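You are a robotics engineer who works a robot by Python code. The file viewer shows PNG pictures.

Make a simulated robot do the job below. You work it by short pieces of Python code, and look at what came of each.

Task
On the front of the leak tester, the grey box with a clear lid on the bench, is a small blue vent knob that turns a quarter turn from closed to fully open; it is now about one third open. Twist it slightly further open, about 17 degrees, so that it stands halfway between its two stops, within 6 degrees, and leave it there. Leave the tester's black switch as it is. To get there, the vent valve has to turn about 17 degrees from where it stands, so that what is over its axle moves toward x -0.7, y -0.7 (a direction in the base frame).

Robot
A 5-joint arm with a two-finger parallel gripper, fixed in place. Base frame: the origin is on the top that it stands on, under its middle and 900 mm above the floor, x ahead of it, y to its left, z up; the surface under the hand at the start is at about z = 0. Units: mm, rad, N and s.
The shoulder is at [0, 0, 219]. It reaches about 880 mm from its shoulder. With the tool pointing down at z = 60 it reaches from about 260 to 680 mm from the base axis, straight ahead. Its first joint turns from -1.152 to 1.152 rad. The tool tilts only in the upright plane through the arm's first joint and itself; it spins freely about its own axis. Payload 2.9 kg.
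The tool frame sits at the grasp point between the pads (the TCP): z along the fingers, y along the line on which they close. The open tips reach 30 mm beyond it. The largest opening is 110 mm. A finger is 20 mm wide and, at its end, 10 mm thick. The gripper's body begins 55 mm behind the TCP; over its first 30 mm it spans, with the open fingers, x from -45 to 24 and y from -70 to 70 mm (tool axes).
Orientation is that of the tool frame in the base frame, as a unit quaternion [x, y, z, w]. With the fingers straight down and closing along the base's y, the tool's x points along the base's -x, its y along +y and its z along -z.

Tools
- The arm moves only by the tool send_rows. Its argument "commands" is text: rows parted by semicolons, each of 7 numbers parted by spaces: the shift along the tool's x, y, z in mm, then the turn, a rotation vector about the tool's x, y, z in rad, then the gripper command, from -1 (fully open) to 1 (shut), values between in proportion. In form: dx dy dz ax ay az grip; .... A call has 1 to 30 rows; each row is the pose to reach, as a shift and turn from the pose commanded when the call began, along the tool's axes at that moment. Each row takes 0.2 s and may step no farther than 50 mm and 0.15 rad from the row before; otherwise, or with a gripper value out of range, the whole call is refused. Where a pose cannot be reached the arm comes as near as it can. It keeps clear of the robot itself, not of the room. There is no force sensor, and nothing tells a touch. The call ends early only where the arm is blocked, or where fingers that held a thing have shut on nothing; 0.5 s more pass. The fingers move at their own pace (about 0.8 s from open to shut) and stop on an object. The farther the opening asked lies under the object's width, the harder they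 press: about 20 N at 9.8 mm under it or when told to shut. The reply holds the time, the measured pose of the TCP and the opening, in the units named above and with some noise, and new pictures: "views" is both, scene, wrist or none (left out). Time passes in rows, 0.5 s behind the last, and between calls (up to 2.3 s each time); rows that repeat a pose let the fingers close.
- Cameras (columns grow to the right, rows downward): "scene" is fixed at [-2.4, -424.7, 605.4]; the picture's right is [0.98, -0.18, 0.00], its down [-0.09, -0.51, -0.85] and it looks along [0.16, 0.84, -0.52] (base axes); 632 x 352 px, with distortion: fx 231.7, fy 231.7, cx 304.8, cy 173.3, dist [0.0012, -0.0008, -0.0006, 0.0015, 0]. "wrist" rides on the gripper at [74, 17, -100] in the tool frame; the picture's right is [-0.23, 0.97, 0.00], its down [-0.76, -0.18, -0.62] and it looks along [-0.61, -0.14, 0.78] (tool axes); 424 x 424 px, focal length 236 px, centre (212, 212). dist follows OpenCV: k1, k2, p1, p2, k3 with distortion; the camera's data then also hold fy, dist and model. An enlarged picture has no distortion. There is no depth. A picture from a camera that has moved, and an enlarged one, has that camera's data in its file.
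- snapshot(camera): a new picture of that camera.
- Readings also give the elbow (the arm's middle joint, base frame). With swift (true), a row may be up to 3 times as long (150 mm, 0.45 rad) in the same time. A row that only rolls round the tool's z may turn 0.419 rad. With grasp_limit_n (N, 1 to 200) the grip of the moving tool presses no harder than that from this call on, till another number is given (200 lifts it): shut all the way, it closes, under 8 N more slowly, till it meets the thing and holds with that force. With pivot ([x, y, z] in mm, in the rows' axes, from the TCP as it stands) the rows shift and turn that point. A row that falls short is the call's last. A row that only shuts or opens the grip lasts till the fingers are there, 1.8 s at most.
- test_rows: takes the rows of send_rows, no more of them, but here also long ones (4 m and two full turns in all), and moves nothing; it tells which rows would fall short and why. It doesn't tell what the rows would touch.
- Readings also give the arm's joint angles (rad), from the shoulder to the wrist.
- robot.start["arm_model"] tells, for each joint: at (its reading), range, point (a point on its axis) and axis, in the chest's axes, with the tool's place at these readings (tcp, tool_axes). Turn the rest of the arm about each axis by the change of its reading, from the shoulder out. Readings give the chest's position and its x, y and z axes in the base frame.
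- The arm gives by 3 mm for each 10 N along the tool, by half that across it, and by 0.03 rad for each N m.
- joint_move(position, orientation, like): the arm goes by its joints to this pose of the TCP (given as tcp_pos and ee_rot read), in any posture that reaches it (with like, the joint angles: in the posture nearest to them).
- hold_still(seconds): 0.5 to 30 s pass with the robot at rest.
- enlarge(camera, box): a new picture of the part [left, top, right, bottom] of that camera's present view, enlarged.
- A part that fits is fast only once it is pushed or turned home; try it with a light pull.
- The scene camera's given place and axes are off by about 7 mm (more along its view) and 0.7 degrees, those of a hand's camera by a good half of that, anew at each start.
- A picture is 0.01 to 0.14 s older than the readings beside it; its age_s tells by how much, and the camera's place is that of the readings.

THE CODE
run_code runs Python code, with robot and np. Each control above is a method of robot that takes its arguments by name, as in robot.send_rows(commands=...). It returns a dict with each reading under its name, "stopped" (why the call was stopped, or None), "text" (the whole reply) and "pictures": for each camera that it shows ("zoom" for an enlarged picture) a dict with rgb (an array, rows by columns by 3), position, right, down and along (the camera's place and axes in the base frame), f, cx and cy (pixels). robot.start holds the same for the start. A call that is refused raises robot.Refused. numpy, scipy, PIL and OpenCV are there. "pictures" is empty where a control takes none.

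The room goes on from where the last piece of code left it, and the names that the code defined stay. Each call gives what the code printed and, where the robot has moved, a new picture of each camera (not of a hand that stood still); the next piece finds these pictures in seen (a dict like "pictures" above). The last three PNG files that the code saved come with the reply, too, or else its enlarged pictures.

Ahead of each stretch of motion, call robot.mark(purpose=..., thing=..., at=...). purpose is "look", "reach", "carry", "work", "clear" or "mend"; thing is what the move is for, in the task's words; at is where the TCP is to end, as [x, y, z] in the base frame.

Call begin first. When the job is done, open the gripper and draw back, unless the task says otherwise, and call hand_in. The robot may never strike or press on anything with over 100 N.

Request:
begin()

```text
The code runs in /workdir/runs/start0.
clock: 0.0
tcp_pos: [250.5, 316.0, 252.4]
ee_rot: [0.0, 1.0, 0.0, -0.001]
gripper_width: 109.9
joint angles: [-0.901, 0.14, 0.0, 1.806, 0.0, 1.197, 0.901]
elbow: [46.6, 62.0, 553.1]
chest position: [-0.6, 0.4, 218.3]
chest axes: [[1.0, 0.0, 0.0], [0.0, 1.0, 0.0], [0.0, 0.0, 1.0]]
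at 0 s; pictures: scene, wrist
```

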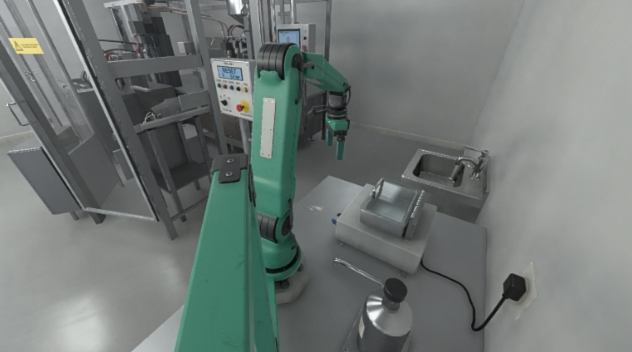

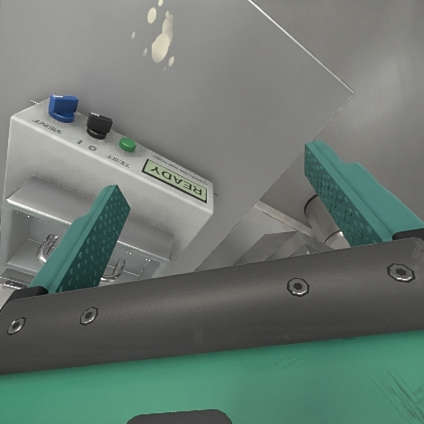

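```python
from PIL import Image
import json
s=robot.start
for k,v in s.items():
    if k!='pictures': print(k,v)
for c,p in s['pictures'].items():
    print(c,{k:v for k,v in p.items() if k!='rgb'})
z1=robot.enlarge(camera='wrist',box=[20,70,140,190])['pictures']['zoom']
z2=robot.enlarge(camera='scene',box=[310,170,450,280])['pictures']['zoom']
z3=robot.enlarge(camera='scene',box=[318,200,358,240])['pictures']['zoom']
for z in (z1,z2,z3):
    print({k:v for k,v in z.items() if k!='rgb'}, z['rgb'].shape)
```

```text
stopped None
text clock: 0.0
tcp_pos: [250.5, 316.0, 252.4]
ee_rot: [0.0, 1.0, 0.0, -0.001]
gripper_width: 109.9
joint angles: [-0.901, 0.14, 0.0, 1.806, 0.0, 1.197, 0.901]
elbow: [46.6, 62.0, 553.1]
chest position: [-0.6, 0.4, 218.3]
chest axes: [[1.0, 0.0, 0.0], [0.0, 1.0, 0.0], [0.0, 0.0, 1.0]]
clock 0.0
tcp_pos [250.5, 316.0, 252.4]
ee_rot [0.0, 1.0, 0.0, -0.001]
gripper_width 109.9
joint angles [-0.901, 0.14, 0.0, 1.806, 0.0, 1.197, 0.901]
elbow [46.6, 62.0, 553.1]
chest position [-0.6, 0.4, 218.3]
chest axes [[1.0, 0.0, 0.0], [0.0, 1.0, 0.0], [0.0, 0.0, 1.0]]
arm_model {'at': [-0.90007, 0.13928, 0.0, 1.80572, 0.0, 1.1966, 0.89989], 'range': [[-1.11701, 1.11701], [-1.46608, 2.05949], [0.0, 0.0], [0.03491, 2.56563], [0.0, 0.0], [-1.8675, 2.16421], [-3.00197, 3.00197]], 'point': [[0.0, 0.0, -119.0], [0.0, 0.0, 0.0], [8.8, 11.1, 101.0], [47.2, 59.5, 332.7], [116.8, 147.2, 320.0], [250.6, 315.7, 235.5], [250.6, 315.7, 169.5]], 'axis': [[0.0, 0.0, -1.0], [-0.7833, 0.6216, 0.0], [0.0, 0.0, 0.0], [-0.7833, 0.6216, 0.0], [0.0, 0.0, 0.0], [-0.7833, 0.6216, 0.0], [0.0, 0.0, -1.0]], 'slides': [False, False, False, False, False, False, False], 'tcp': [250.6, 315.7, 34.5], 'tool_axes': [[-1.0, -0.0001, 0.0], [-0.0001, 1.0, 0.0], [0.0, 0.0, -1.0]]}
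scene {'position': array([  -2.4, -424.7,  605.4]), 'right': array([ 0.9833, -0.1819,  0.    ]), 'down': array([-0.0943, -0.51  , -0.855 ]), 'along': array([ 0.1556,  0.8407, -0.5186]), 'f': 231.7, 'cx': 304.8, 'cy': 173.3, 'fy': 231.7, 'dist': array([ 0.0012, -0.0008, -0.0006,  0.0015,  0.    ]), 'model': 'radial', 'age_s': 0.129}
wrist {'position': array([177.6, 333.9, 355.9]), 'right': array([ 2.275e-01,  9.738e-01, -7.000e-04]), 'down': array([ 0.7612, -0.1774,  0.6237]), 'along': array([ 0.6072, -0.1425, -0.7817]), 'f': 236.5, 'cx': 212.0, 'cy': 212.0, 'age_s': 0.105}
{'position': array([177.6, 333.9, 355.9]), 'right': array([ 2.275e-01,  9.738e-01, -7.000e-04]), 'down': array([ 0.7612, -0.1774,  0.6237]), 'along': array([ 0.6072, -0.1425, -0.7817]), 'f': 835.7, 'cx': 678.4, 'cy': 501.7, 'age_s': 0.105} (424, 424, 3)
{'position': array([  -2.4, -424.7,  605.4]), 'right': array([ 0.9833, -0.1819,  0.    ]), 'down': array([-0.0943, -0.51  , -0.855 ]), 'along': array([ 0.1556,  0.8407, -0.5186]), 'f': 738.8, 'cx': 76.8, 'cy': 10.5, 'age_s': 0.129} (351, 632, 3)
{'position': array([  -2.4, -424.7,  605.4]), 'right': array([ 0.9833, -0.1819,  0.    ]), 'down': array([-0.0943, -0.51  , -0.855 ]), 'along': array([ 0.1556,  0.8407, -0.5186]), 'f': 2033.7, 'cx': 25.0, 'cy': -234.4, 'age_s': 0.129} (351, 632, 3)
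at 0 s; pictures: 002_zoom.png, 003_zoom.png, 004_zoom.png
```

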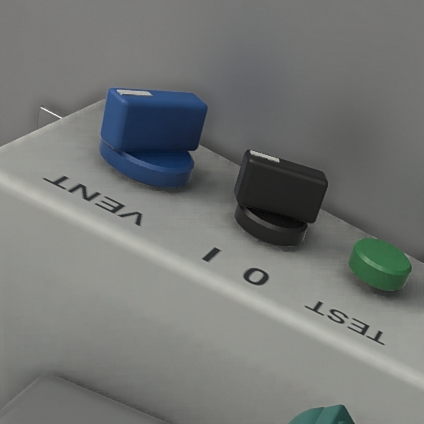

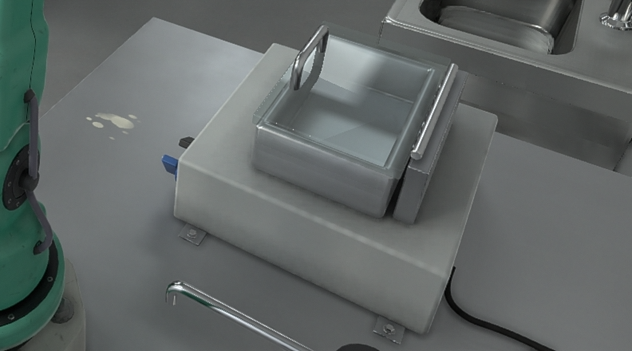

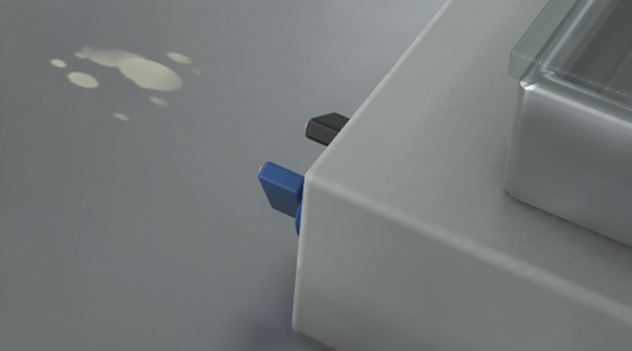

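```python
zw=robot.enlarge(camera='wrist',box=[42,86,86,130])['pictures']['zoom']
zs=robot.enlarge(camera='scene',box=[322,210,350,230])['pictures']['zoom']
zw2=robot.enlarge(camera='wrist',box=[0,60,230,290])['pictures']['zoom']
for z in (zw,zs,zw2):
    print({k:v for k,v in z.items() if k!='rgb'}, z['rgb'].shape)
def up(z,name,s=2):
    im=Image.fromarray(z['rgb'].astype(np.uint8)); im=im.resize((im.width*s,im.height*s),Image.BICUBIC); im.save(name)
up(zw,'a.png');up(zs,'b.png');up(zw2,'c.png')
def ray(p,u,v):
    d=p['right']*(u-p['cx'])/p['f']+p['down']*(v-p['cy'])/p['f']+p['along']
    return np.array(p['position'],float), d/np.linalg.norm(d)
def proj(p,X):
    d=np.array(X,float)-p['position']
    return np.stack([p['cx']+p['f']*(d@p['right'])/(d@p['along']),p['cy']+p['f']*(d@p['down'])/(d@p['along'])],-1)
def tri(*rs):
    A=np.zeros((3,3));b=np.zeros(3)
    for o,d in rs:
        M=np.eye(3)-np.outer(d,d);A+=M;b+=M@o
    X=np.linalg.solve(A,b)
    return X,[float(np.linalg.norm(np.cross(X-o,d))) for o,d in rs]
def onz(r,z):
    o,d=r;return o+d*(z-o[2])/d[2]
print(tri(ray(z1,110,90),ray(z3,265,165)))
```

```text
{'position': array([177.6, 333.9, 355.9]), 'right': array([ 2.275e-01,  9.738e-01, -7.000e-04]), 'down': array([ 0.7612, -0.1774,  0.6237]), 'along': array([ 0.6072, -0.1425, -0.7817]), 'f': 2279.1, 'cx': 1638.2, 'cy': 1214.2, 'age_s': 0.105} (424, 424, 3)
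{'position': array([  -2.4, -424.7,  605.4]), 'right': array([ 0.9833, -0.1819,  0.    ]), 'down': array([-0.0943, -0.51  , -0.855 ]), 'along': array([ 0.1556,  0.8407, -0.5186]), 'f': 3557.2, 'cx': -162.9, 'cy': -541.5, 'age_s': 0.129} (351, 632, 3)
{'position': array([177.6, 333.9, 355.9]), 'right': array([ 2.275e-01,  9.738e-01, -7.000e-04]), 'down': array([ 0.7612, -0.1774,  0.6237]), 'along': array([ 0.6072, -0.1425, -0.7817]), 'f': 436.0, 'cx': 390.8, 'cy': 280.2, 'age_s': 0.105} (424, 424, 3)
(array([197.72218055, 141.95901334,  64.41181969]), [0.6347257078337621, 0.6347257078337046])
at 0 s; pictures: a.png, b.png, c.png
```

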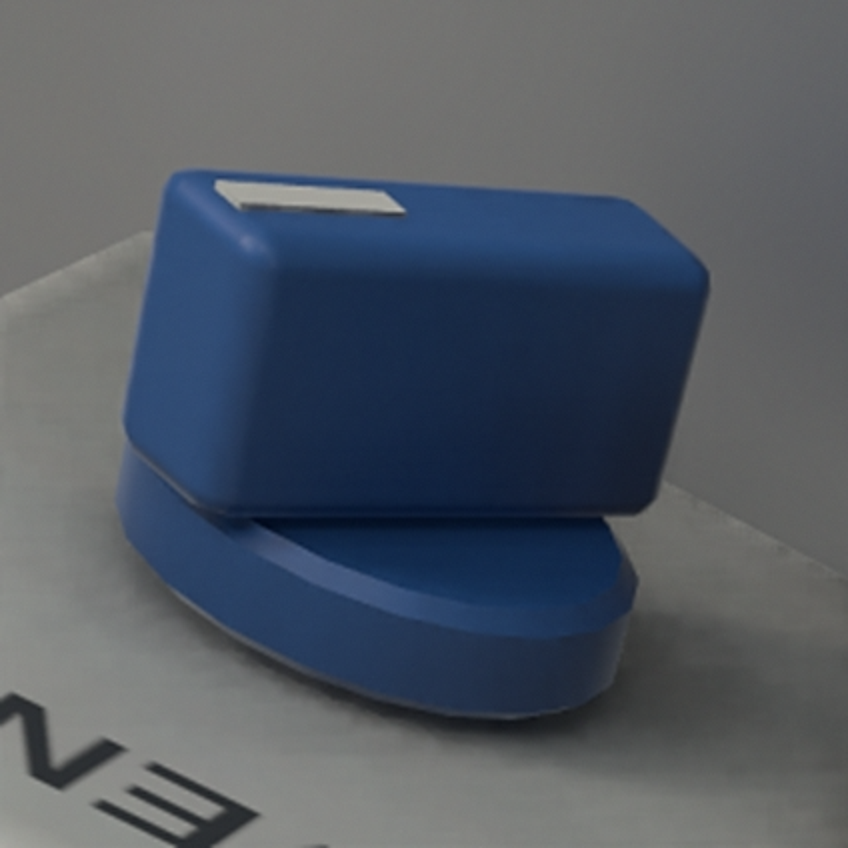

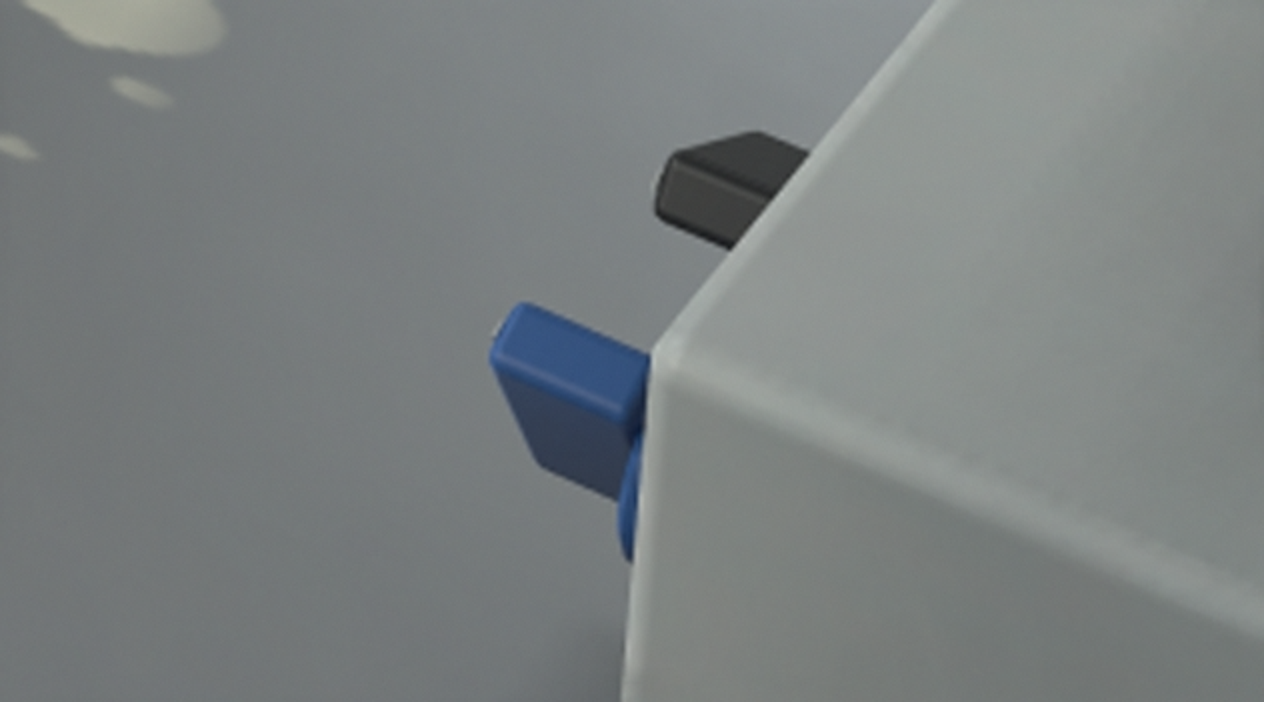

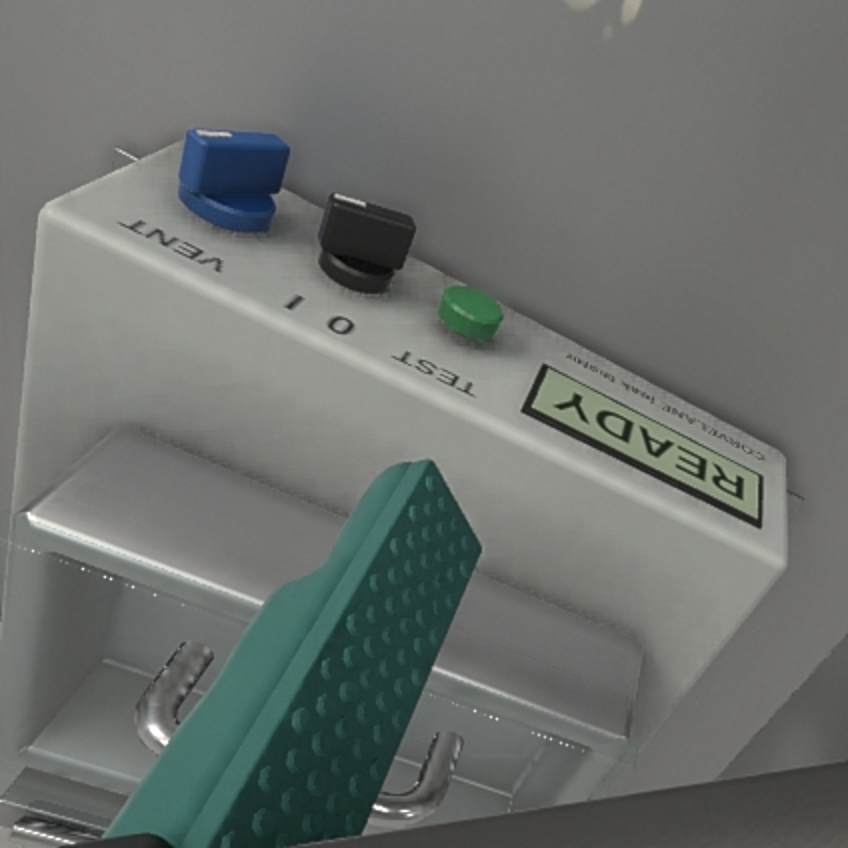

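```python
np.set_printoptions(precision=2,suppress=True)
print('FTR',tri(ray(zw2,41/2,208/2),ray(z2,178,161)))
print('FTL',tri(ray(zw2,787/2,565/2),ray(z2,274,43)))
print('FBR',tri(ray(zw2,180/2,142/2),ray(z2,174,216)))
print('FBR w',onz(ray(zw2,180/2,142/2),0),'s',onz(ray(z2,174,216),0))
print('FBL w',onz(ray(zw2,785/2,452/2),0))
print('BBR s',onz(ray(z2,427,335),0))
# blade
print('top outer near',tri(ray(zw,168/2,172/2),ray(zs,490/2,358/2)))
print('top outer far',tri(ray(zw,262/2,255/2),ray(zs,523/2,301/2)))
print('top inner near',tri(ray(zw,122/2,440/2),ray(zs,622/2,420/2)))
print('top inner far',tri(ray(zw,215/2,518/2),ray(zs,655/2,357/2)))
print('bot outer near',tri(ray(zw,628/2,195/2),ray(zs,538/2,465/2)))
# stain
sw=robot.enlarge(camera='wrist',box=[110,0,200,90])['pictures']['zoom']
up(sw,'a.png')
sc=robot.enlarge(camera='scene',box=[230,30,450,352])['pictures']['zoom']
up(sc,'b.png')
sg=robot.enlarge(camera='scene',box=[300,70,380,170])['pictures']['zoom']
up(sg,'c.png')
```

```text
FTR (array([202.04, 104.44,  90.72]), [2.8971303596325977, 2.897130359632607])
FTL (array([382.34, 287.54,  92.14]), [2.2370604850047, 2.2370604850047555])
FBR (array([202.36, 103.44,  13.48]), [2.217981810652651, 2.2179818106526974])
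FBR w [205.6  93.7   0. ] s [204.68 115.46   0.  ]
FBL w [390.28 285.58  -0.  ]
BBR s [390.49 -65.53   0.  ]
top outer near (array([196.01, 139.7 ,  60.54]), [2.0201476760363914, 2.0201476760363617])
top outer far (array([200.99, 144.45,  63.88]), [2.0390215194098134, 2.0390215194098547])
top inner near (array([208.04, 127.56,  60.7 ]), [2.5790552254286156, 2.579055225428682])
top inner far (array([213.  , 132.74,  64.39]), [2.464775915306598, 2.4647759153065656])
bot outer near (array([206.1 , 149.93,  33.25]), [1.8151955212573971, 1.815195521257398])
at 0 s; pictures: a.png, b.png, c.png
```

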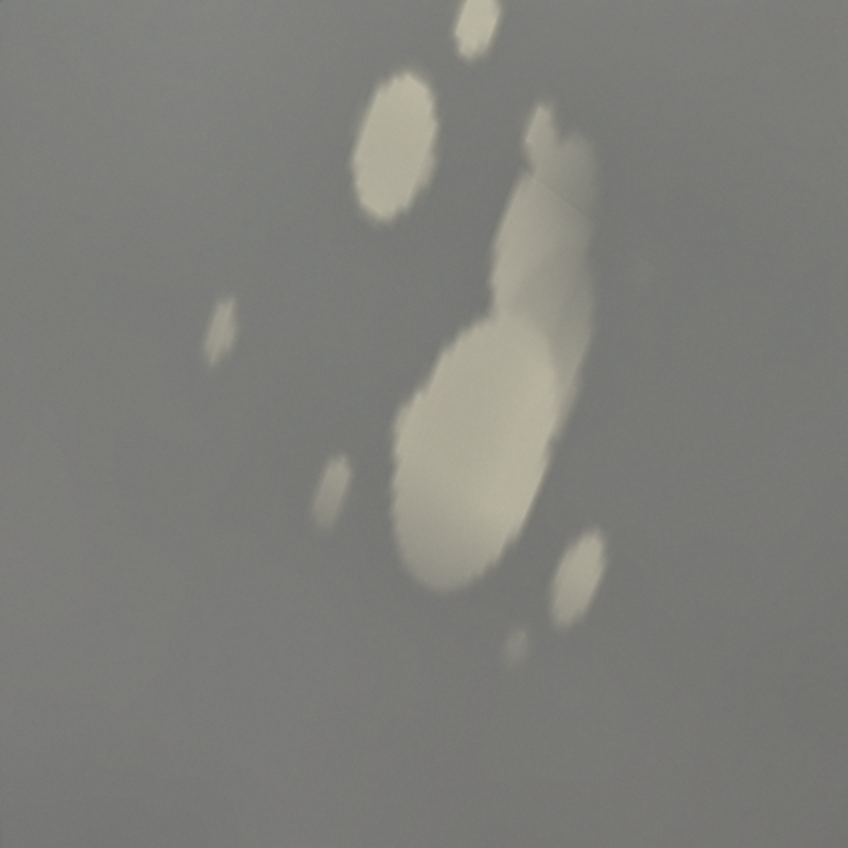

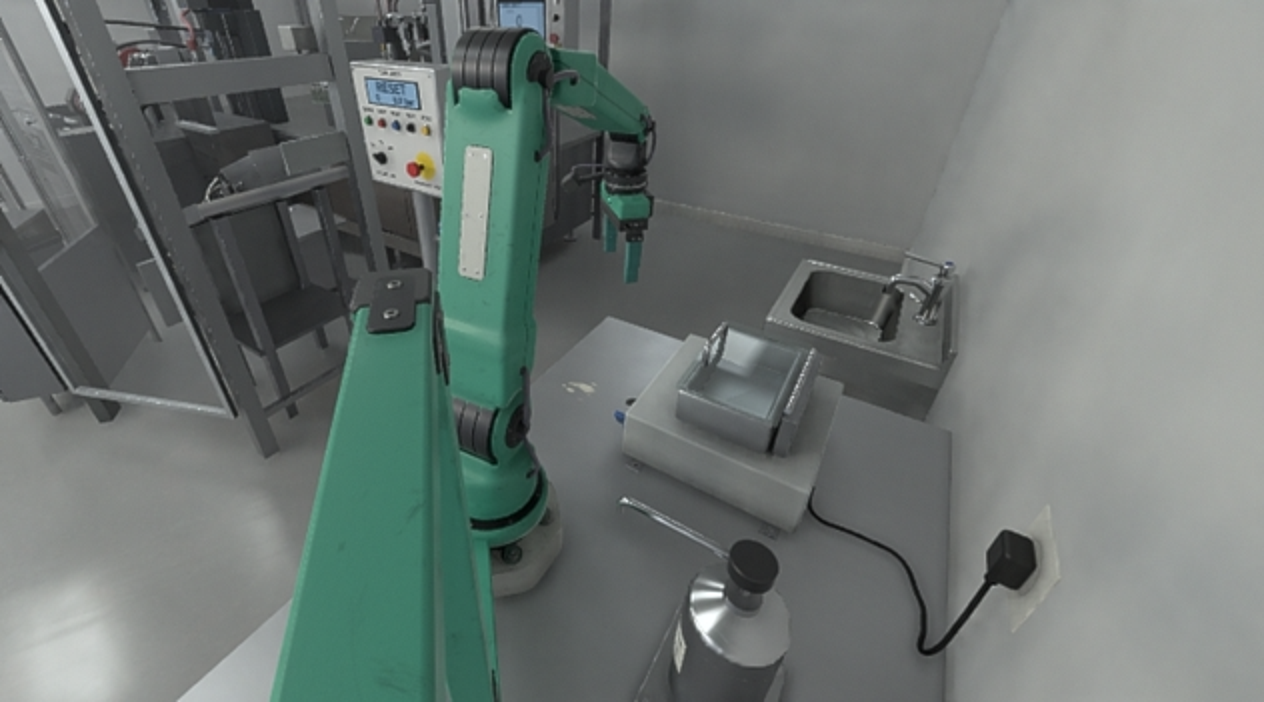

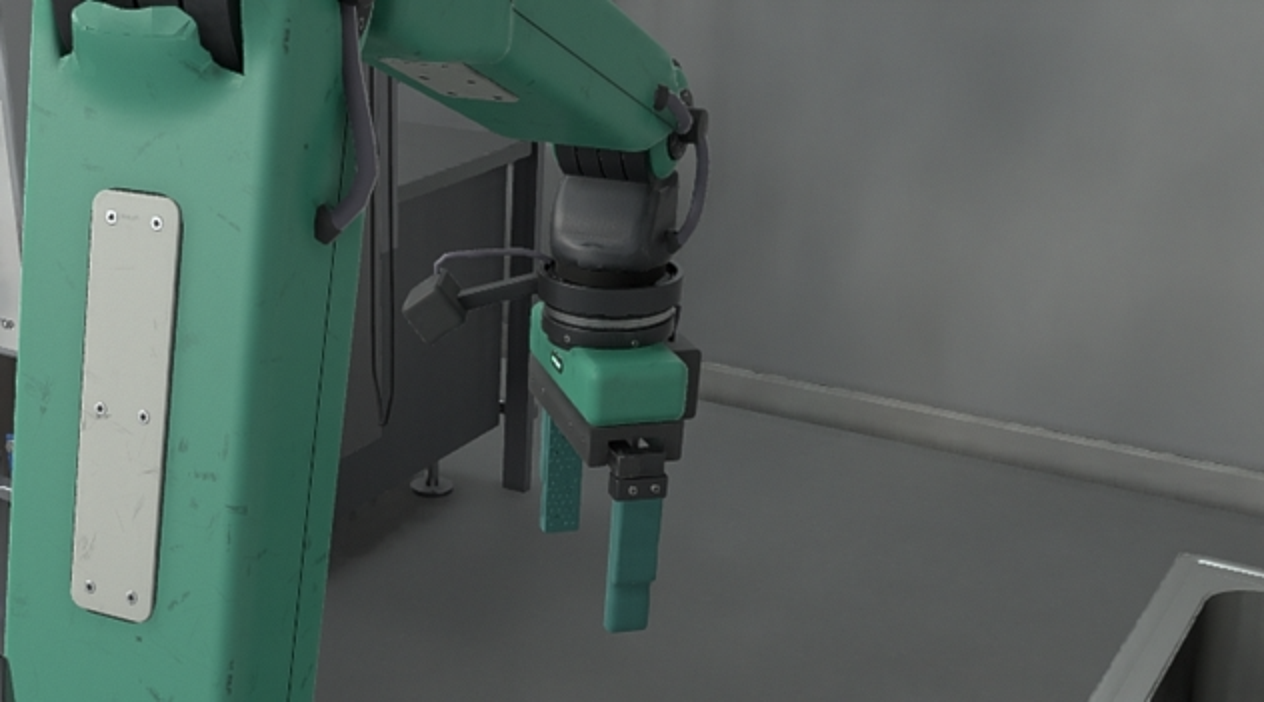

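```python
zk=robot.enlarge(camera='wrist',box=[76,103,120,147])['pictures']['zoom']
up(zk,'a.png')
zl=robot.enlarge(camera='scene',box=[345,172,415,228])['pictures']['zoom']
up(zl,'b.png')
zl2=robot.enlarge(camera='wrist',box=[0,150,190,340])['pictures']['zoom']
up(zl2,'c.png')
print('black top outer near',tri(ray(z1,247,150),ray(zs,655/2,212/2)))
print('black bottom outer far',tri(ray(z1,328,180),ray(zs,755/2,130/2)))
from scipy.spatial.transform import Rotation as R
def toolR(pos,phi,yaw_deg=45.4):
    # phi>0: wrist outward (fingers point toward the robot)
    az=np.arctan2(pos[1],pos[0]); rad=np.array([np.cos(az),np.sin(az),0])
    z=-np.sin(phi)*rad-np.cos(phi)*np.array([0,0,1.])
    a=np.radians(yaw_deg); n=np.array([-np.sin(a),np.cos(a),0])
    y=np.cross(z,n); y/=np.linalg.norm(y); x=np.cross(y,z)
    return np.stack([x,y,z],1)
P0=np.array([250.6,315.7,252.8]); R0=np.array([[-1,0,0],[0,1,0],[0,0,-1.]])
def row(P0,R0,P,Rm,g):
    d=R0.T@(np.array(P)-P0); rv=R.from_matrix(R0.T@Rm).as_rotvec()
    return ' '.join(f'{v:.3f}' for v in d)+' '+' '.join(f'{v:.5f}' for v in rv)+f' {g:.3f}'
K=np.array([209,141,49.])
for ph in (-45,-28,-10,-3,0,10,20,35):
    Rm=toolR(K,np.radians(ph)); P=K-Rm[:,2]*28
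    print(ph,robot.test_rows(commands=row(P0,R0,P,Rm,0))['text'])
```

```text
black top outer near (array([224.7 , 168.53,  52.25]), [2.1855306661032246, 2.185530666103259])
black bottom outer far (array([242.66, 187.59,  45.37]), [1.4334550351574253, 1.4334550351574382])
-45 would fall short: row 1 (row 1: joint 3 at its end (1 is at the shoulder); short by 122.0 mm and 0.506 rad; no clear posture reaches the last pose from here)
-28 would fall short: row 1 (row 1: joint 3 at its end (1 is at the shoulder); short by 89.0 mm and 0.314 rad; no clear posture reaches the last pose from here; it does with the tool turned by [-0.349, 0.384, -0.035] rad about the base axes)
-10 would fall short: row 1 (row 1: joint 3 at its end (1 is at the shoulder); short by 36.0 mm and 0.105 rad; no clear posture reaches the last pose from here; it does with the tool turned by [-0.192, 0.192, -0.017] rad about the base axes)
-3 would fall short: row 1 (row 1: joint 3 at its end (1 is at the shoulder); short by 5.0 mm and 0.017 rad; no clear posture reaches the last pose from here; it does with the tool turned by [-0.192, 0.192, 0.0] rad about the base axes)
0 every row is in reach
10 every row is in reach
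20 every row is in reach
35 every row is in reach
at 0 s; pictures: scene, wrist, a.png, b.png, c.png
```

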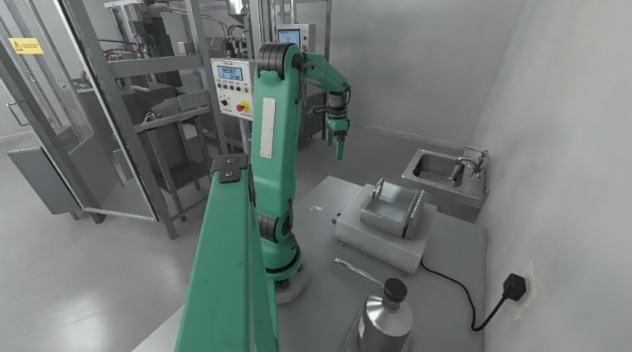

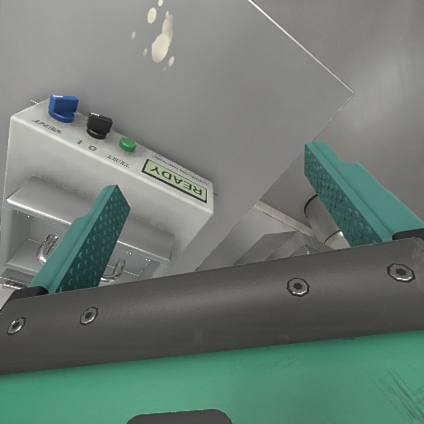

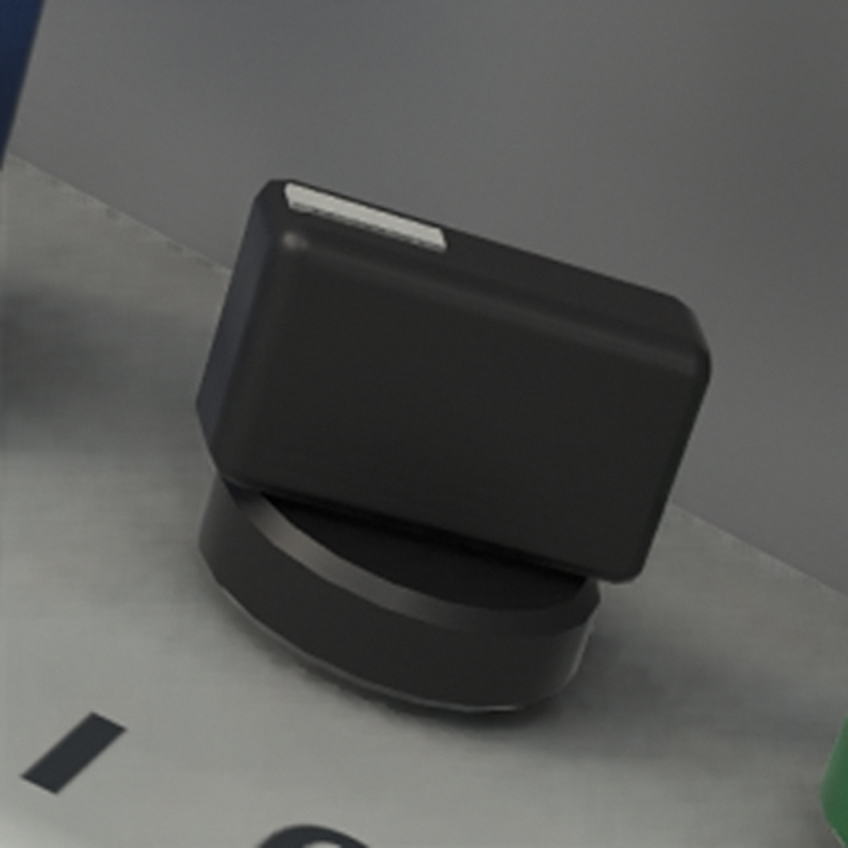

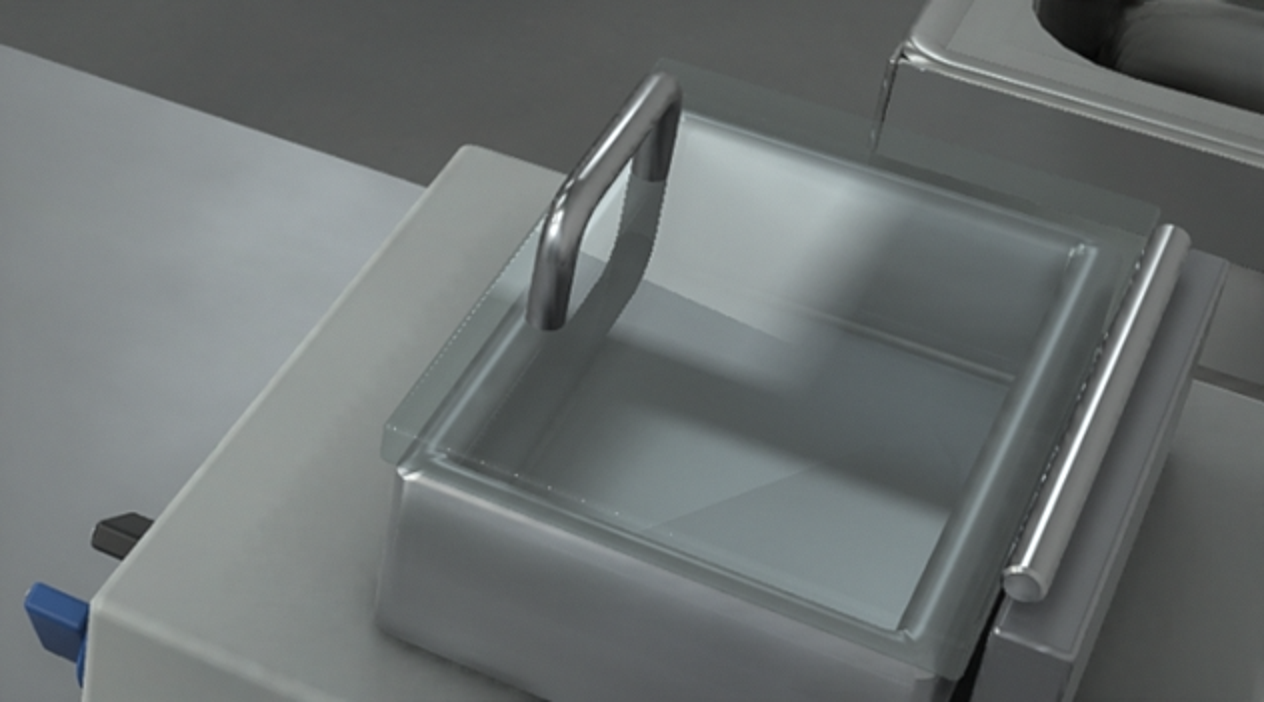

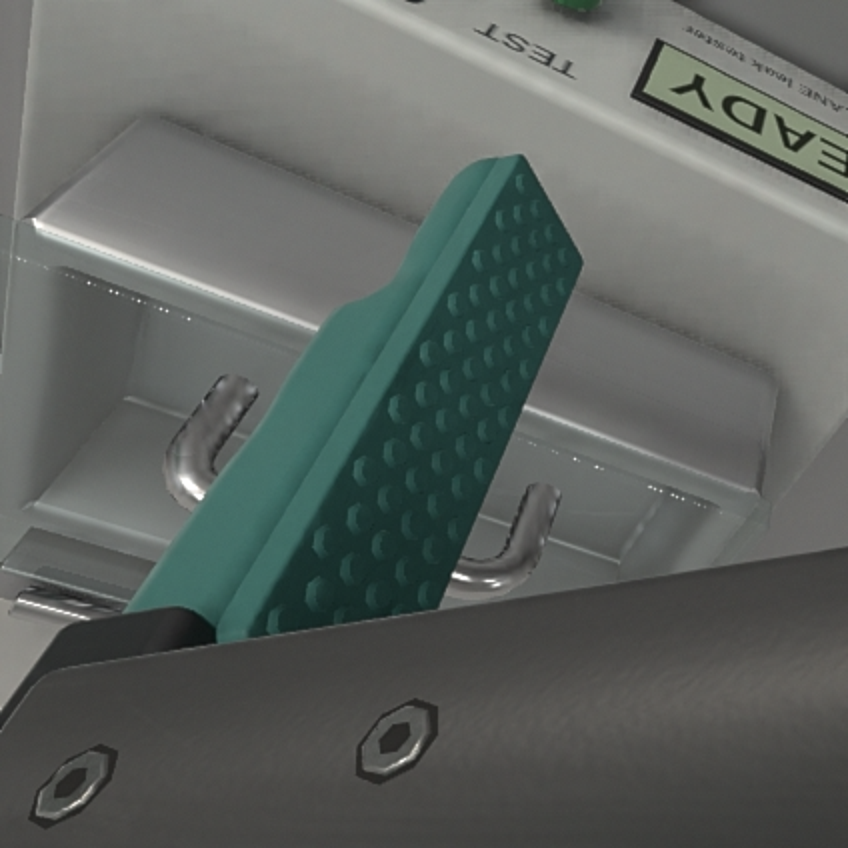

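```python
a=np.radians(45.4); U=np.array([np.cos(a),np.sin(a),0]); N=np.array([-np.sin(a),np.cos(a),0]); Z=np.array([0,0,1.])
O=np.array([202.04,104.44,0])
def loc(X): return np.array([(X-O)@U,(X-O)@N,X[2]])
for nm,rs in dict(chamber_top=(ray(zl,201,236),ray(zl2,15,109)),chamber_bot=(ray(zl,377/2,628/2),ray(zl2,148/2,115/2)),
    handle=(ray(zl,562/2,215/2),ray(zl2,190/2,480/2)),
    b1=(ray(zw,168/2,172/2),ray(zs,490/2,358/2)),b2=(ray(zw,262/2,255/2),ray(zs,523/2,301/2)),b3=(ray(zw,122/2,440/2),ray(zs,622/2,420/2)),b5=(ray(zw,628/2,195/2),ray(zs,538/2,465/2)),
    k1=(ray(zk,270/2,178/2),ray(zs,655/2,212/2)),k2=(ray(zk,288/2,235/2),ray(zs,675/2,152/2)),k3=(ray(zk,712/2,365/2),ray(zs,755/2,130/2)),
    st1=(ray(sw,396/2,146/2),ray(z3,83,80)),st2=(ray(sw,579/2,579/2),ray(z3,179,58)),st3=(ray(sw,221/2,331/2),ray(z3,122,117))).items():
    X,e=tri(*rs); print(nm,X,loc(X),round(e[0],1))
f1=robot.enlarge(camera='wrist',box=[85,172,145,232])['pictures']['zoom']
f2=robot.enlarge(camera='wrist',box=[290,130,350,190])['pictures']['zoom']
f3=robot.enlarge(camera='scene',box=[315,130,355,165])['pictures']['zoom']
from PIL import ImageDraw
def draw(z,name,pts=[],lines=[],s=2):
    im=Image.fromarray(z['rgb'].astype(np.uint8)); im=im.resize((im.width*s,im.height*s),Image.BICUBIC); d=ImageDraw.Draw(im)
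    for X in pts:
        u,v=proj(z,X)*s; d.ellipse([u-3,v-3,u+3,v+3],outline='red')
    for L in lines:
        d.line([tuple(q) for q in proj(z,L)*s],fill='yellow')
    im.save(name)
pts=[P0+R0@np.array([x,y,30]) for x in(-10,10) for y in(-65,-55,55,65)]
for f,n in((f1,'a.png'),(f2,'b.png'),(f3,'c.png')):
    draw(f,n,pts); print({k:v for k,v in f.items() if k!='rgb'})
```

```text
chamber_top [269.95  82.09 144.5 ] [ 31.77 -64.05 144.5 ] 2.6
chamber_bot [269.78  81.07  94.31] [ 30.92 -64.64  94.31] 2.7
handle [320.86 118.05 190.66] [ 93.12 -75.05 190.66] 3.3
b1 [196.01 139.7   60.54] [20.87 29.05 60.54] 2.0
b2 [200.99 144.45  63.88] [27.75 28.85 63.88] 2.0
b3 [208.04 127.56  60.7 ] [20.68 11.96 60.7 ] 2.6
b5 [206.1  149.93  33.25] [35.24 29.05 33.25] 1.8
k1 [224.63 168.68  52.09] [61.6  29.02 52.09] 2.1
k2 [227.16 171.34  58.43] [65.27 29.08 58.43] 1.9
k3 [243.17 187.41  45.63] [87.96 28.97 45.63] 2.0
st1 [154.08 269.45   8.09] [ 83.82 150.01   8.09] 1.4
st2 [200.66 276.33   8.52] [121.42 121.67   8.52] 1.6
st3 [165.77 241.45   8.48] [ 72.09 122.03   8.48] 1.4
{'position': array([177.6, 333.9, 355.9]), 'right': array([ 0.23,  0.97, -0.  ]), 'down': array([ 0.76, -0.18,  0.62]), 'along': array([ 0.61, -0.14, -0.78]), 'f': 1671.4, 'cx': 897.5, 'cy': 282.7, 'age_s': 0.105}
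{'position': array([177.6, 333.9, 355.9]), 'right': array([ 0.23,  0.97, -0.  ]), 'down': array([ 0.76, -0.18,  0.62]), 'along': array([ 0.61, -0.14, -0.78]), 'f': 1671.4, 'cx': -551.2, 'cy': 579.5, 'age_s': 0.105}
{'position': array([  -2.4, -424.7,  605.4]), 'right': array([ 0.98, -0.18,  0.  ]), 'down': array([-0.09, -0.51, -0.85]), 'along': array([ 0.16,  0.84, -0.52]), 'f': 2329.1, 'cx': 12.8, 'cy': 434.6, 'age_s': 0.129}
at 0 s; pictures: a.png, b.png, c.png
```

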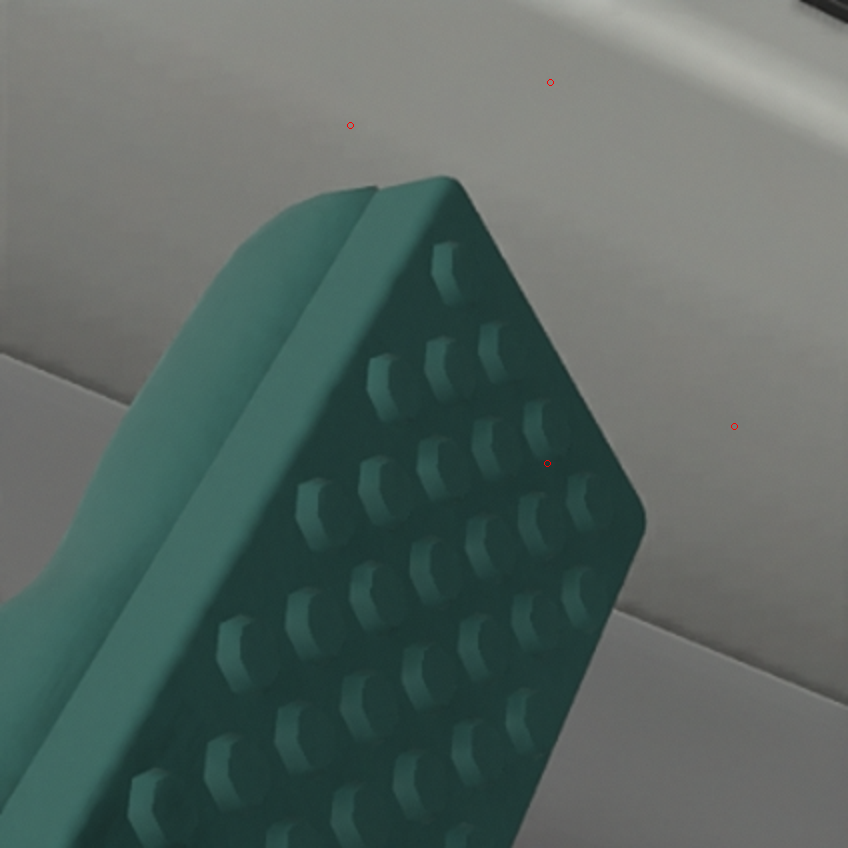

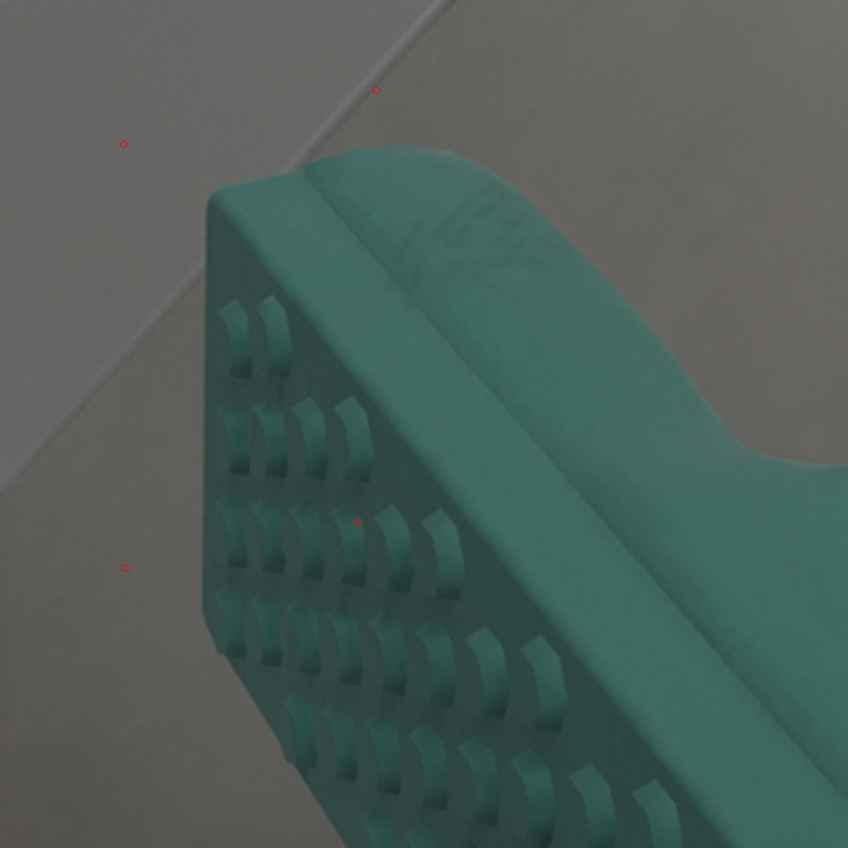

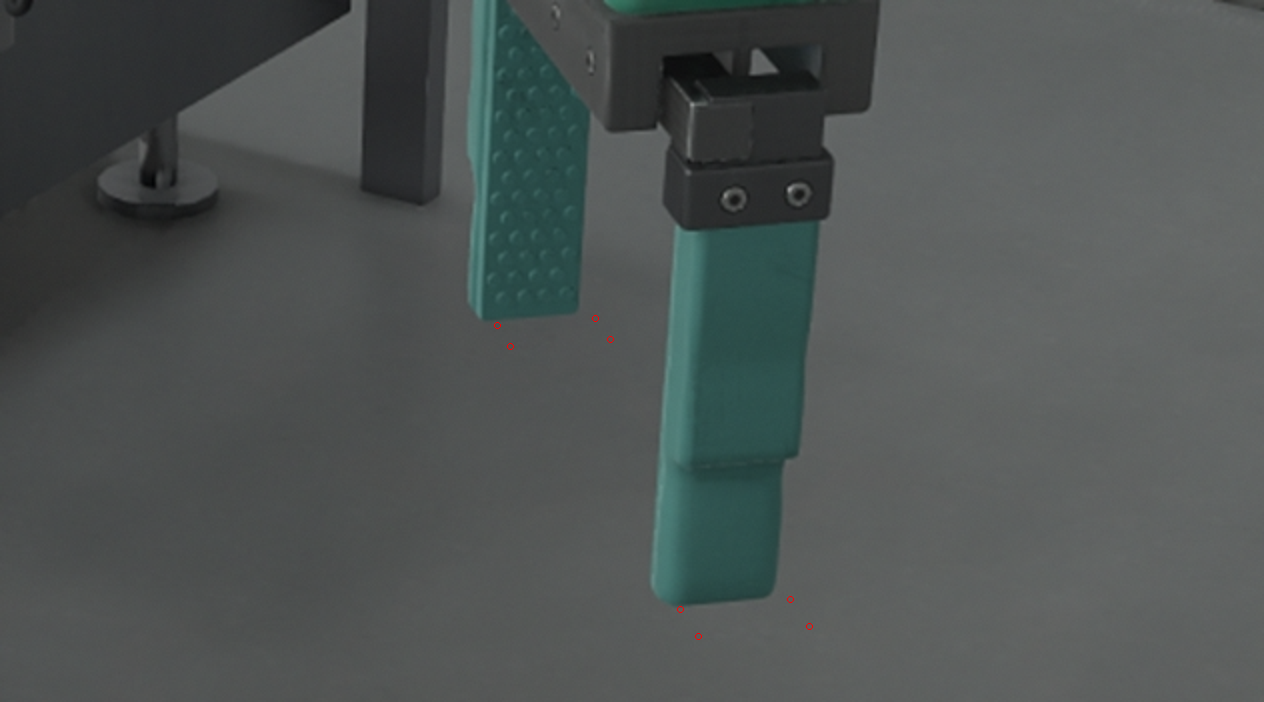

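```python
from scipy.optimize import least_squares
np.set_printoptions(precision=3,suppress=True)
obsf=[(f1,(455/2,173/2),(10,-55)),(f1,(650/2,520/2),(-10,-55)),(f2,(206/2,190/2),(10,55)),(f2,(202/2,622/2),(-10,55))]
Pm=np.array(s['tcp_pos']);Rm0=R.from_quat(s['ee_rot']).as_matrix()
for f,uv,(x,y) in obsf:
    o,d=ray(f,*uv); o=R0.T@(o-Pm); d=R0.T@d
    print(o, 'at y',o+d*(y-o[1])/d[1],'at x',o+d*(x-o[0])/d[0],'at z30',o+d*(30-o[2])/d[2])
def adj(p,dt,dr):
    q=dict(p); Rr=R.from_rotvec(dr).as_matrix()
    q['position']=np.array(p['position'])+dt
    for k in('right','down','along'): q[k]=Rr@p[k]
    return q
def res(v):
    r=[]
    for f,uv,(x,y) in obsf:
        r+=list((proj(adj(f,R0@v[:3],R0@v[3:6]),Pm+R0@np.array([x,y+np.sign(y)*v[7],v[6]]))-uv)/1.5)
    return r+list(v[:3]/4)+list(v[3:6]/0.007)+[(v[6]-30)/2,(v[7]-0.4)/0.4]
sol=least_squares(res,np.r_[np.zeros(6),30,0]);print(sol.x,np.array(sol.fun))
for i in range(3):
    r=robot.snapshot(camera='wrist'); print(r['text'], r['pictures']['wrist']['position'],r['pictures']['wrist']['along'])
```

```text
[  72.9   17.9 -103.5] at y [ 12.157 -55.     18.177] at x [ 10.    -57.588  22.497] at z30 [  6.254 -62.084  30.   ]
[  72.9   17.9 -103.5] at y [ -6.971 -55.     18.081] at x [-10.    -57.764  22.691] at z30 [-14.801 -62.147  30.   ]
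[  72.9   17.9 -103.5] at y [12.073 55.    19.635] at x [10.    56.265 23.833] at z30 [ 6.953 58.123 30.   ]
[  72.9   17.9 -103.5] at y [-7.119 55.    19.545] at x [-10.     56.336  23.976] at z30 [-13.918  58.152  30.   ]
[-0.405 -0.057  6.617 -0.007 -0.003  0.002 28.346  1.375] [-0.679 -0.742  1.121  0.495 -0.166 -0.917 -0.167  1.251 -0.101 -0.014
  1.654 -0.942 -0.482  0.357 -0.827  2.437]
taken [177.6 333.9 355.9] [ 0.607 -0.142 -0.782]
taken [177.6 333.9 355.9] [ 0.607 -0.142 -0.782]
taken [177.6 333.9 355.9] [ 0.607 -0.142 -0.782]
at 0 s; pictures: none, as the robot has not moved
```

```python
Pc=np.array([250.6,315.7,253.5]); Rc=R0.copy(); st=dict(phi=0.,yaw=90.,g=-1.)
log=[]
def send(poses,views='none',test=False):
    global Pc,Rc
    cmd='; '.join(row(Pc,Rc,P,Rm,g) for P,Rm,g in poses)
    if test: return robot.test_rows(commands=cmd)['text']
    r=robot.send_rows(commands=cmd) if views=='none' else robot.send_rows(commands=cmd,views=views)
    Pc,Rc=np.array(poses[-1][0]),poses[-1][1].copy(); log.append((Pc.copy(),Rc.copy(),r))
    return r
def mj(t): return 10*t**3-15*t**4+6*t**5
def W(u,n,z): return O+U*u+N*n+Z*z
phi=np.radians(5)
H=W(28,25.5,135)
poses=[]
for i in range(1,13):
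    t=mj(i/12); P=Pc+(H-Pc)*t; P[2]=Pc[2]+(H[2]-Pc[2])*t**1.6
    poses.append((P,toolR(P,phi*t,90+(45.4-90)*t),-1+1.6*min(1,i/8)))
tt=send(poses,test=True);print(H,tt)
if 'every row' in tt:
    robot.mark(purpose='reach',thing='blue vent knob',at=[float(v) for v in H])
    r1=send(poses,views='both');print(r1['text'],r1['stopped'])
    print(Pc,R.from_matrix(Rc).as_quat())
```

```text
[203.544 142.282 135.   ] every row is in reach
clock: 3.0
tcp_pos: [203.2, 141.1, 135.0]
ee_rot: [0.379, 0.924, -0.036, -0.024]
gripper_width: 21.5
joint angles: [-0.609, -0.058, 0.0, 2.436, 0.0, 0.848, 1.386]
elbow: [6.4, 4.4, 558.7]
joints allow a turn about the tool's z of: [1.571, -4.363]
chest position: [-0.6, 0.4, 218.3]
chest axes: [[1.0, 0.0, 0.0], [0.0, 1.0, 0.0], [0.0, 0.0, 1.0]] None
[203.544 142.282 135.   ] [ 0.379  0.924 -0.037 -0.024]
at 3 s; pictures: scene, wrist
```

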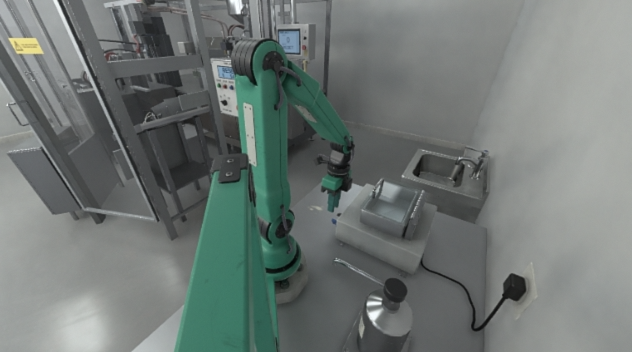

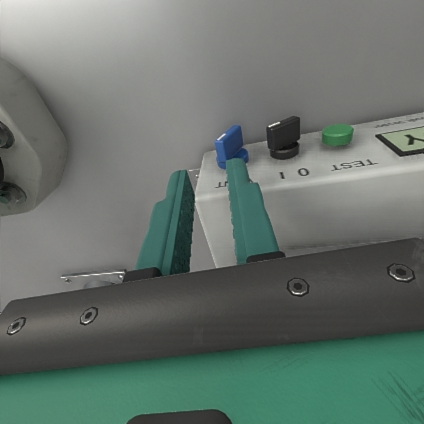

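```python
h1=robot.enlarge(camera='wrist',box=[200,115,264,179])['pictures']['zoom']
h2=robot.enlarge(camera='wrist',box=[160,145,250,235])['pictures']['zoom']
h3=robot.enlarge(camera='scene',box=[315,190,360,230])['pictures']['zoom']
h4=robot.enlarge(camera='wrist',box=[252,105,316,169])['pictures']['zoom']
h5=robot.enlarge(camera='wrist',box=[184,40,424,280])['pictures']['zoom']
up(h1,'a.png');up(h2,'b.png');up(h3,'c.png')
print({k:v for k,v in h1.items() if k!='rgb'})
Rm1=R.from_quat(r1['ee_rot']).as_matrix()
print(Rm1.T@(h1['position']-r1['tcp_pos']), Rc.T@(h1['position']-Pc))
```

```text
{'position': array([172. , 209.6, 235.5]), 'right': array([ 0.843,  0.532, -0.085]), 'down': array([ 0.461, -0.631,  0.624]), 'along': array([ 0.278, -0.565, -0.776]), 'f': 1566.9, 'cx': 79.5, 'cy': 642.6, 'age_s': 0.127}
[  72.04    18.295 -101.2  ] [  71.336   17.074 -101.226]
at 3 s; pictures: a.png, b.png, c.png
```

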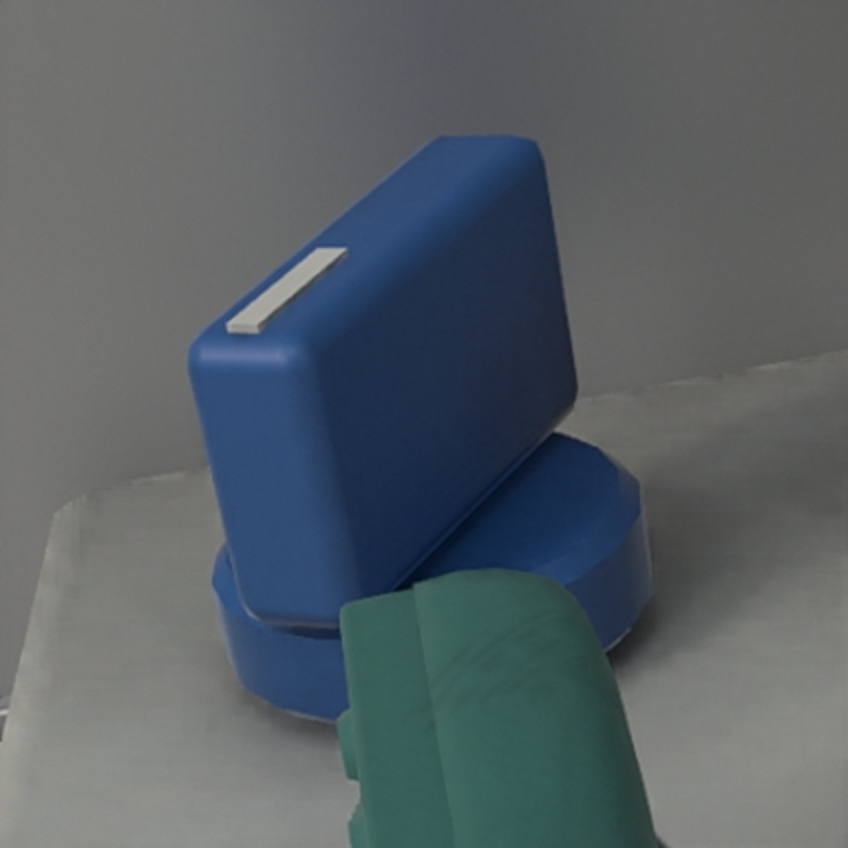

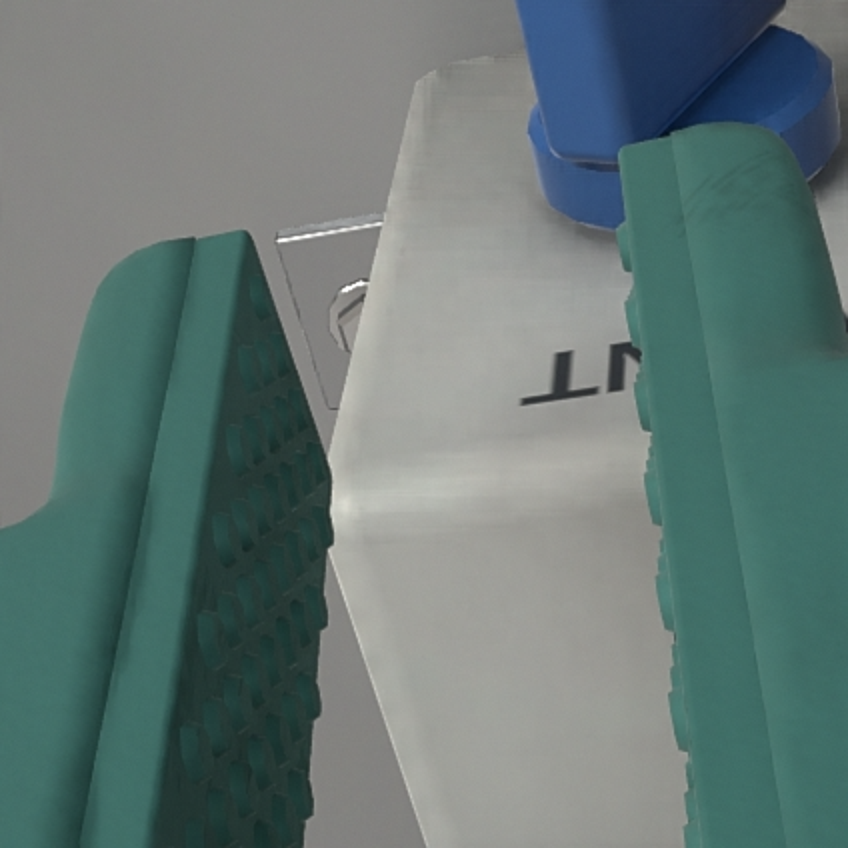

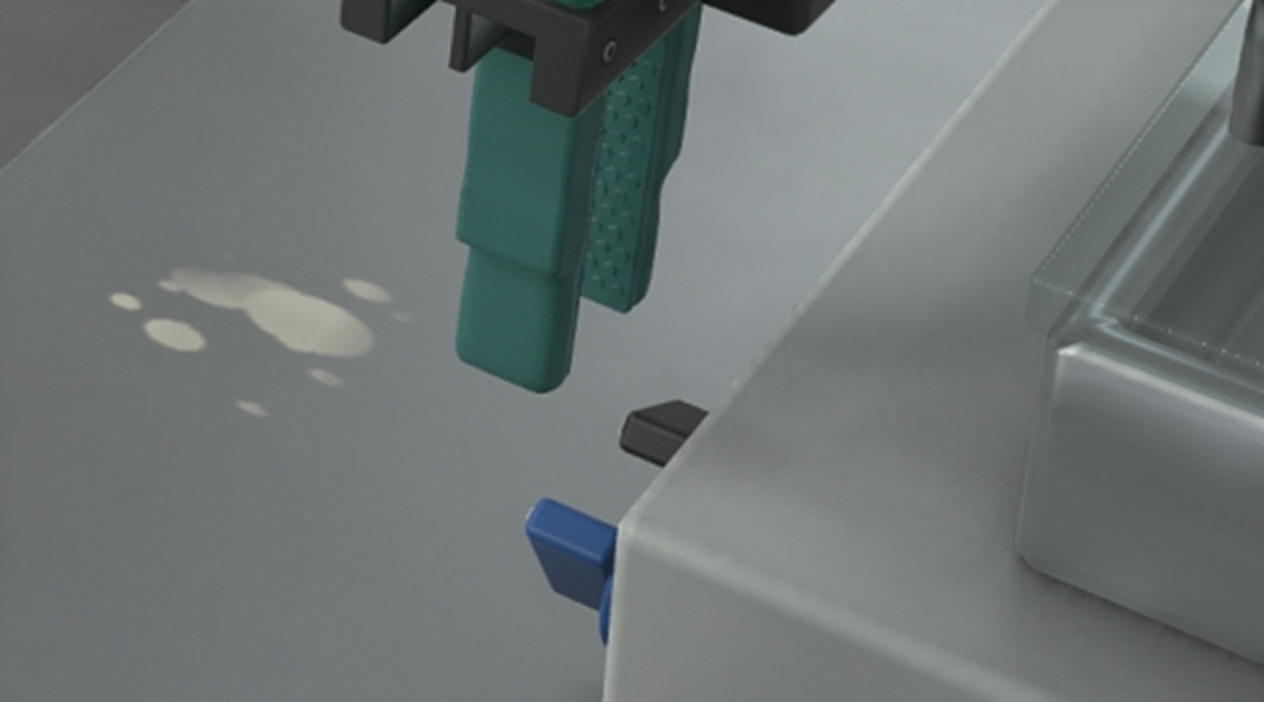

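```python
h6=robot.enlarge(camera='wrist',box=[334,100,424,190])['pictures']['zoom']
up(h4,'a.png');up(h5,'b.png');up(h6,'c.png')
am=s['arm_model']
def fk(q):
    T=np.eye(4)
    for i in range(7):
        ax=np.array(am['axis'][i]); 
        if np.linalg.norm(ax)<.5: continue
        Rr=R.from_rotvec(ax/np.linalg.norm(ax)*(q[i]-am['at'][i])).as_matrix(); p=np.array(am['point'][i])
        A=np.eye(4);A[:3,:3]=Rr;A[:3,3]=p-Rr@p; T=T@A
    return T[:3,:3]@am['tcp']+T[:3,3]+[0,0,219], T[:3,:3]@np.array(am['tool_axes']).T
for rr,p in((s,f1),(r1,h1)):
    P,Rr=fk(rr['joint angles']); Rq=R.from_quat(rr['ee_rot']).as_matrix()
    print(P,rr['tcp_pos'],Rr.T@(p['position']-P),Rq.T@p['along'],Rq.T@p['right'])
```

```text
[250.22  315.824 253.118] [250.5, 316.0, 252.4] [  72.711   17.958 -102.738] [-0.609 -0.142  0.78 ] [-0.228  0.974  0.   ]
[203.843 142.075 134.359] [203.2, 141.1, 135.0] [  71.627   17.39  -101.835] [-0.608 -0.141  0.781] [-0.227  0.974 -0.001]
at 3 s; pictures: a.png, b.png, c.png
```

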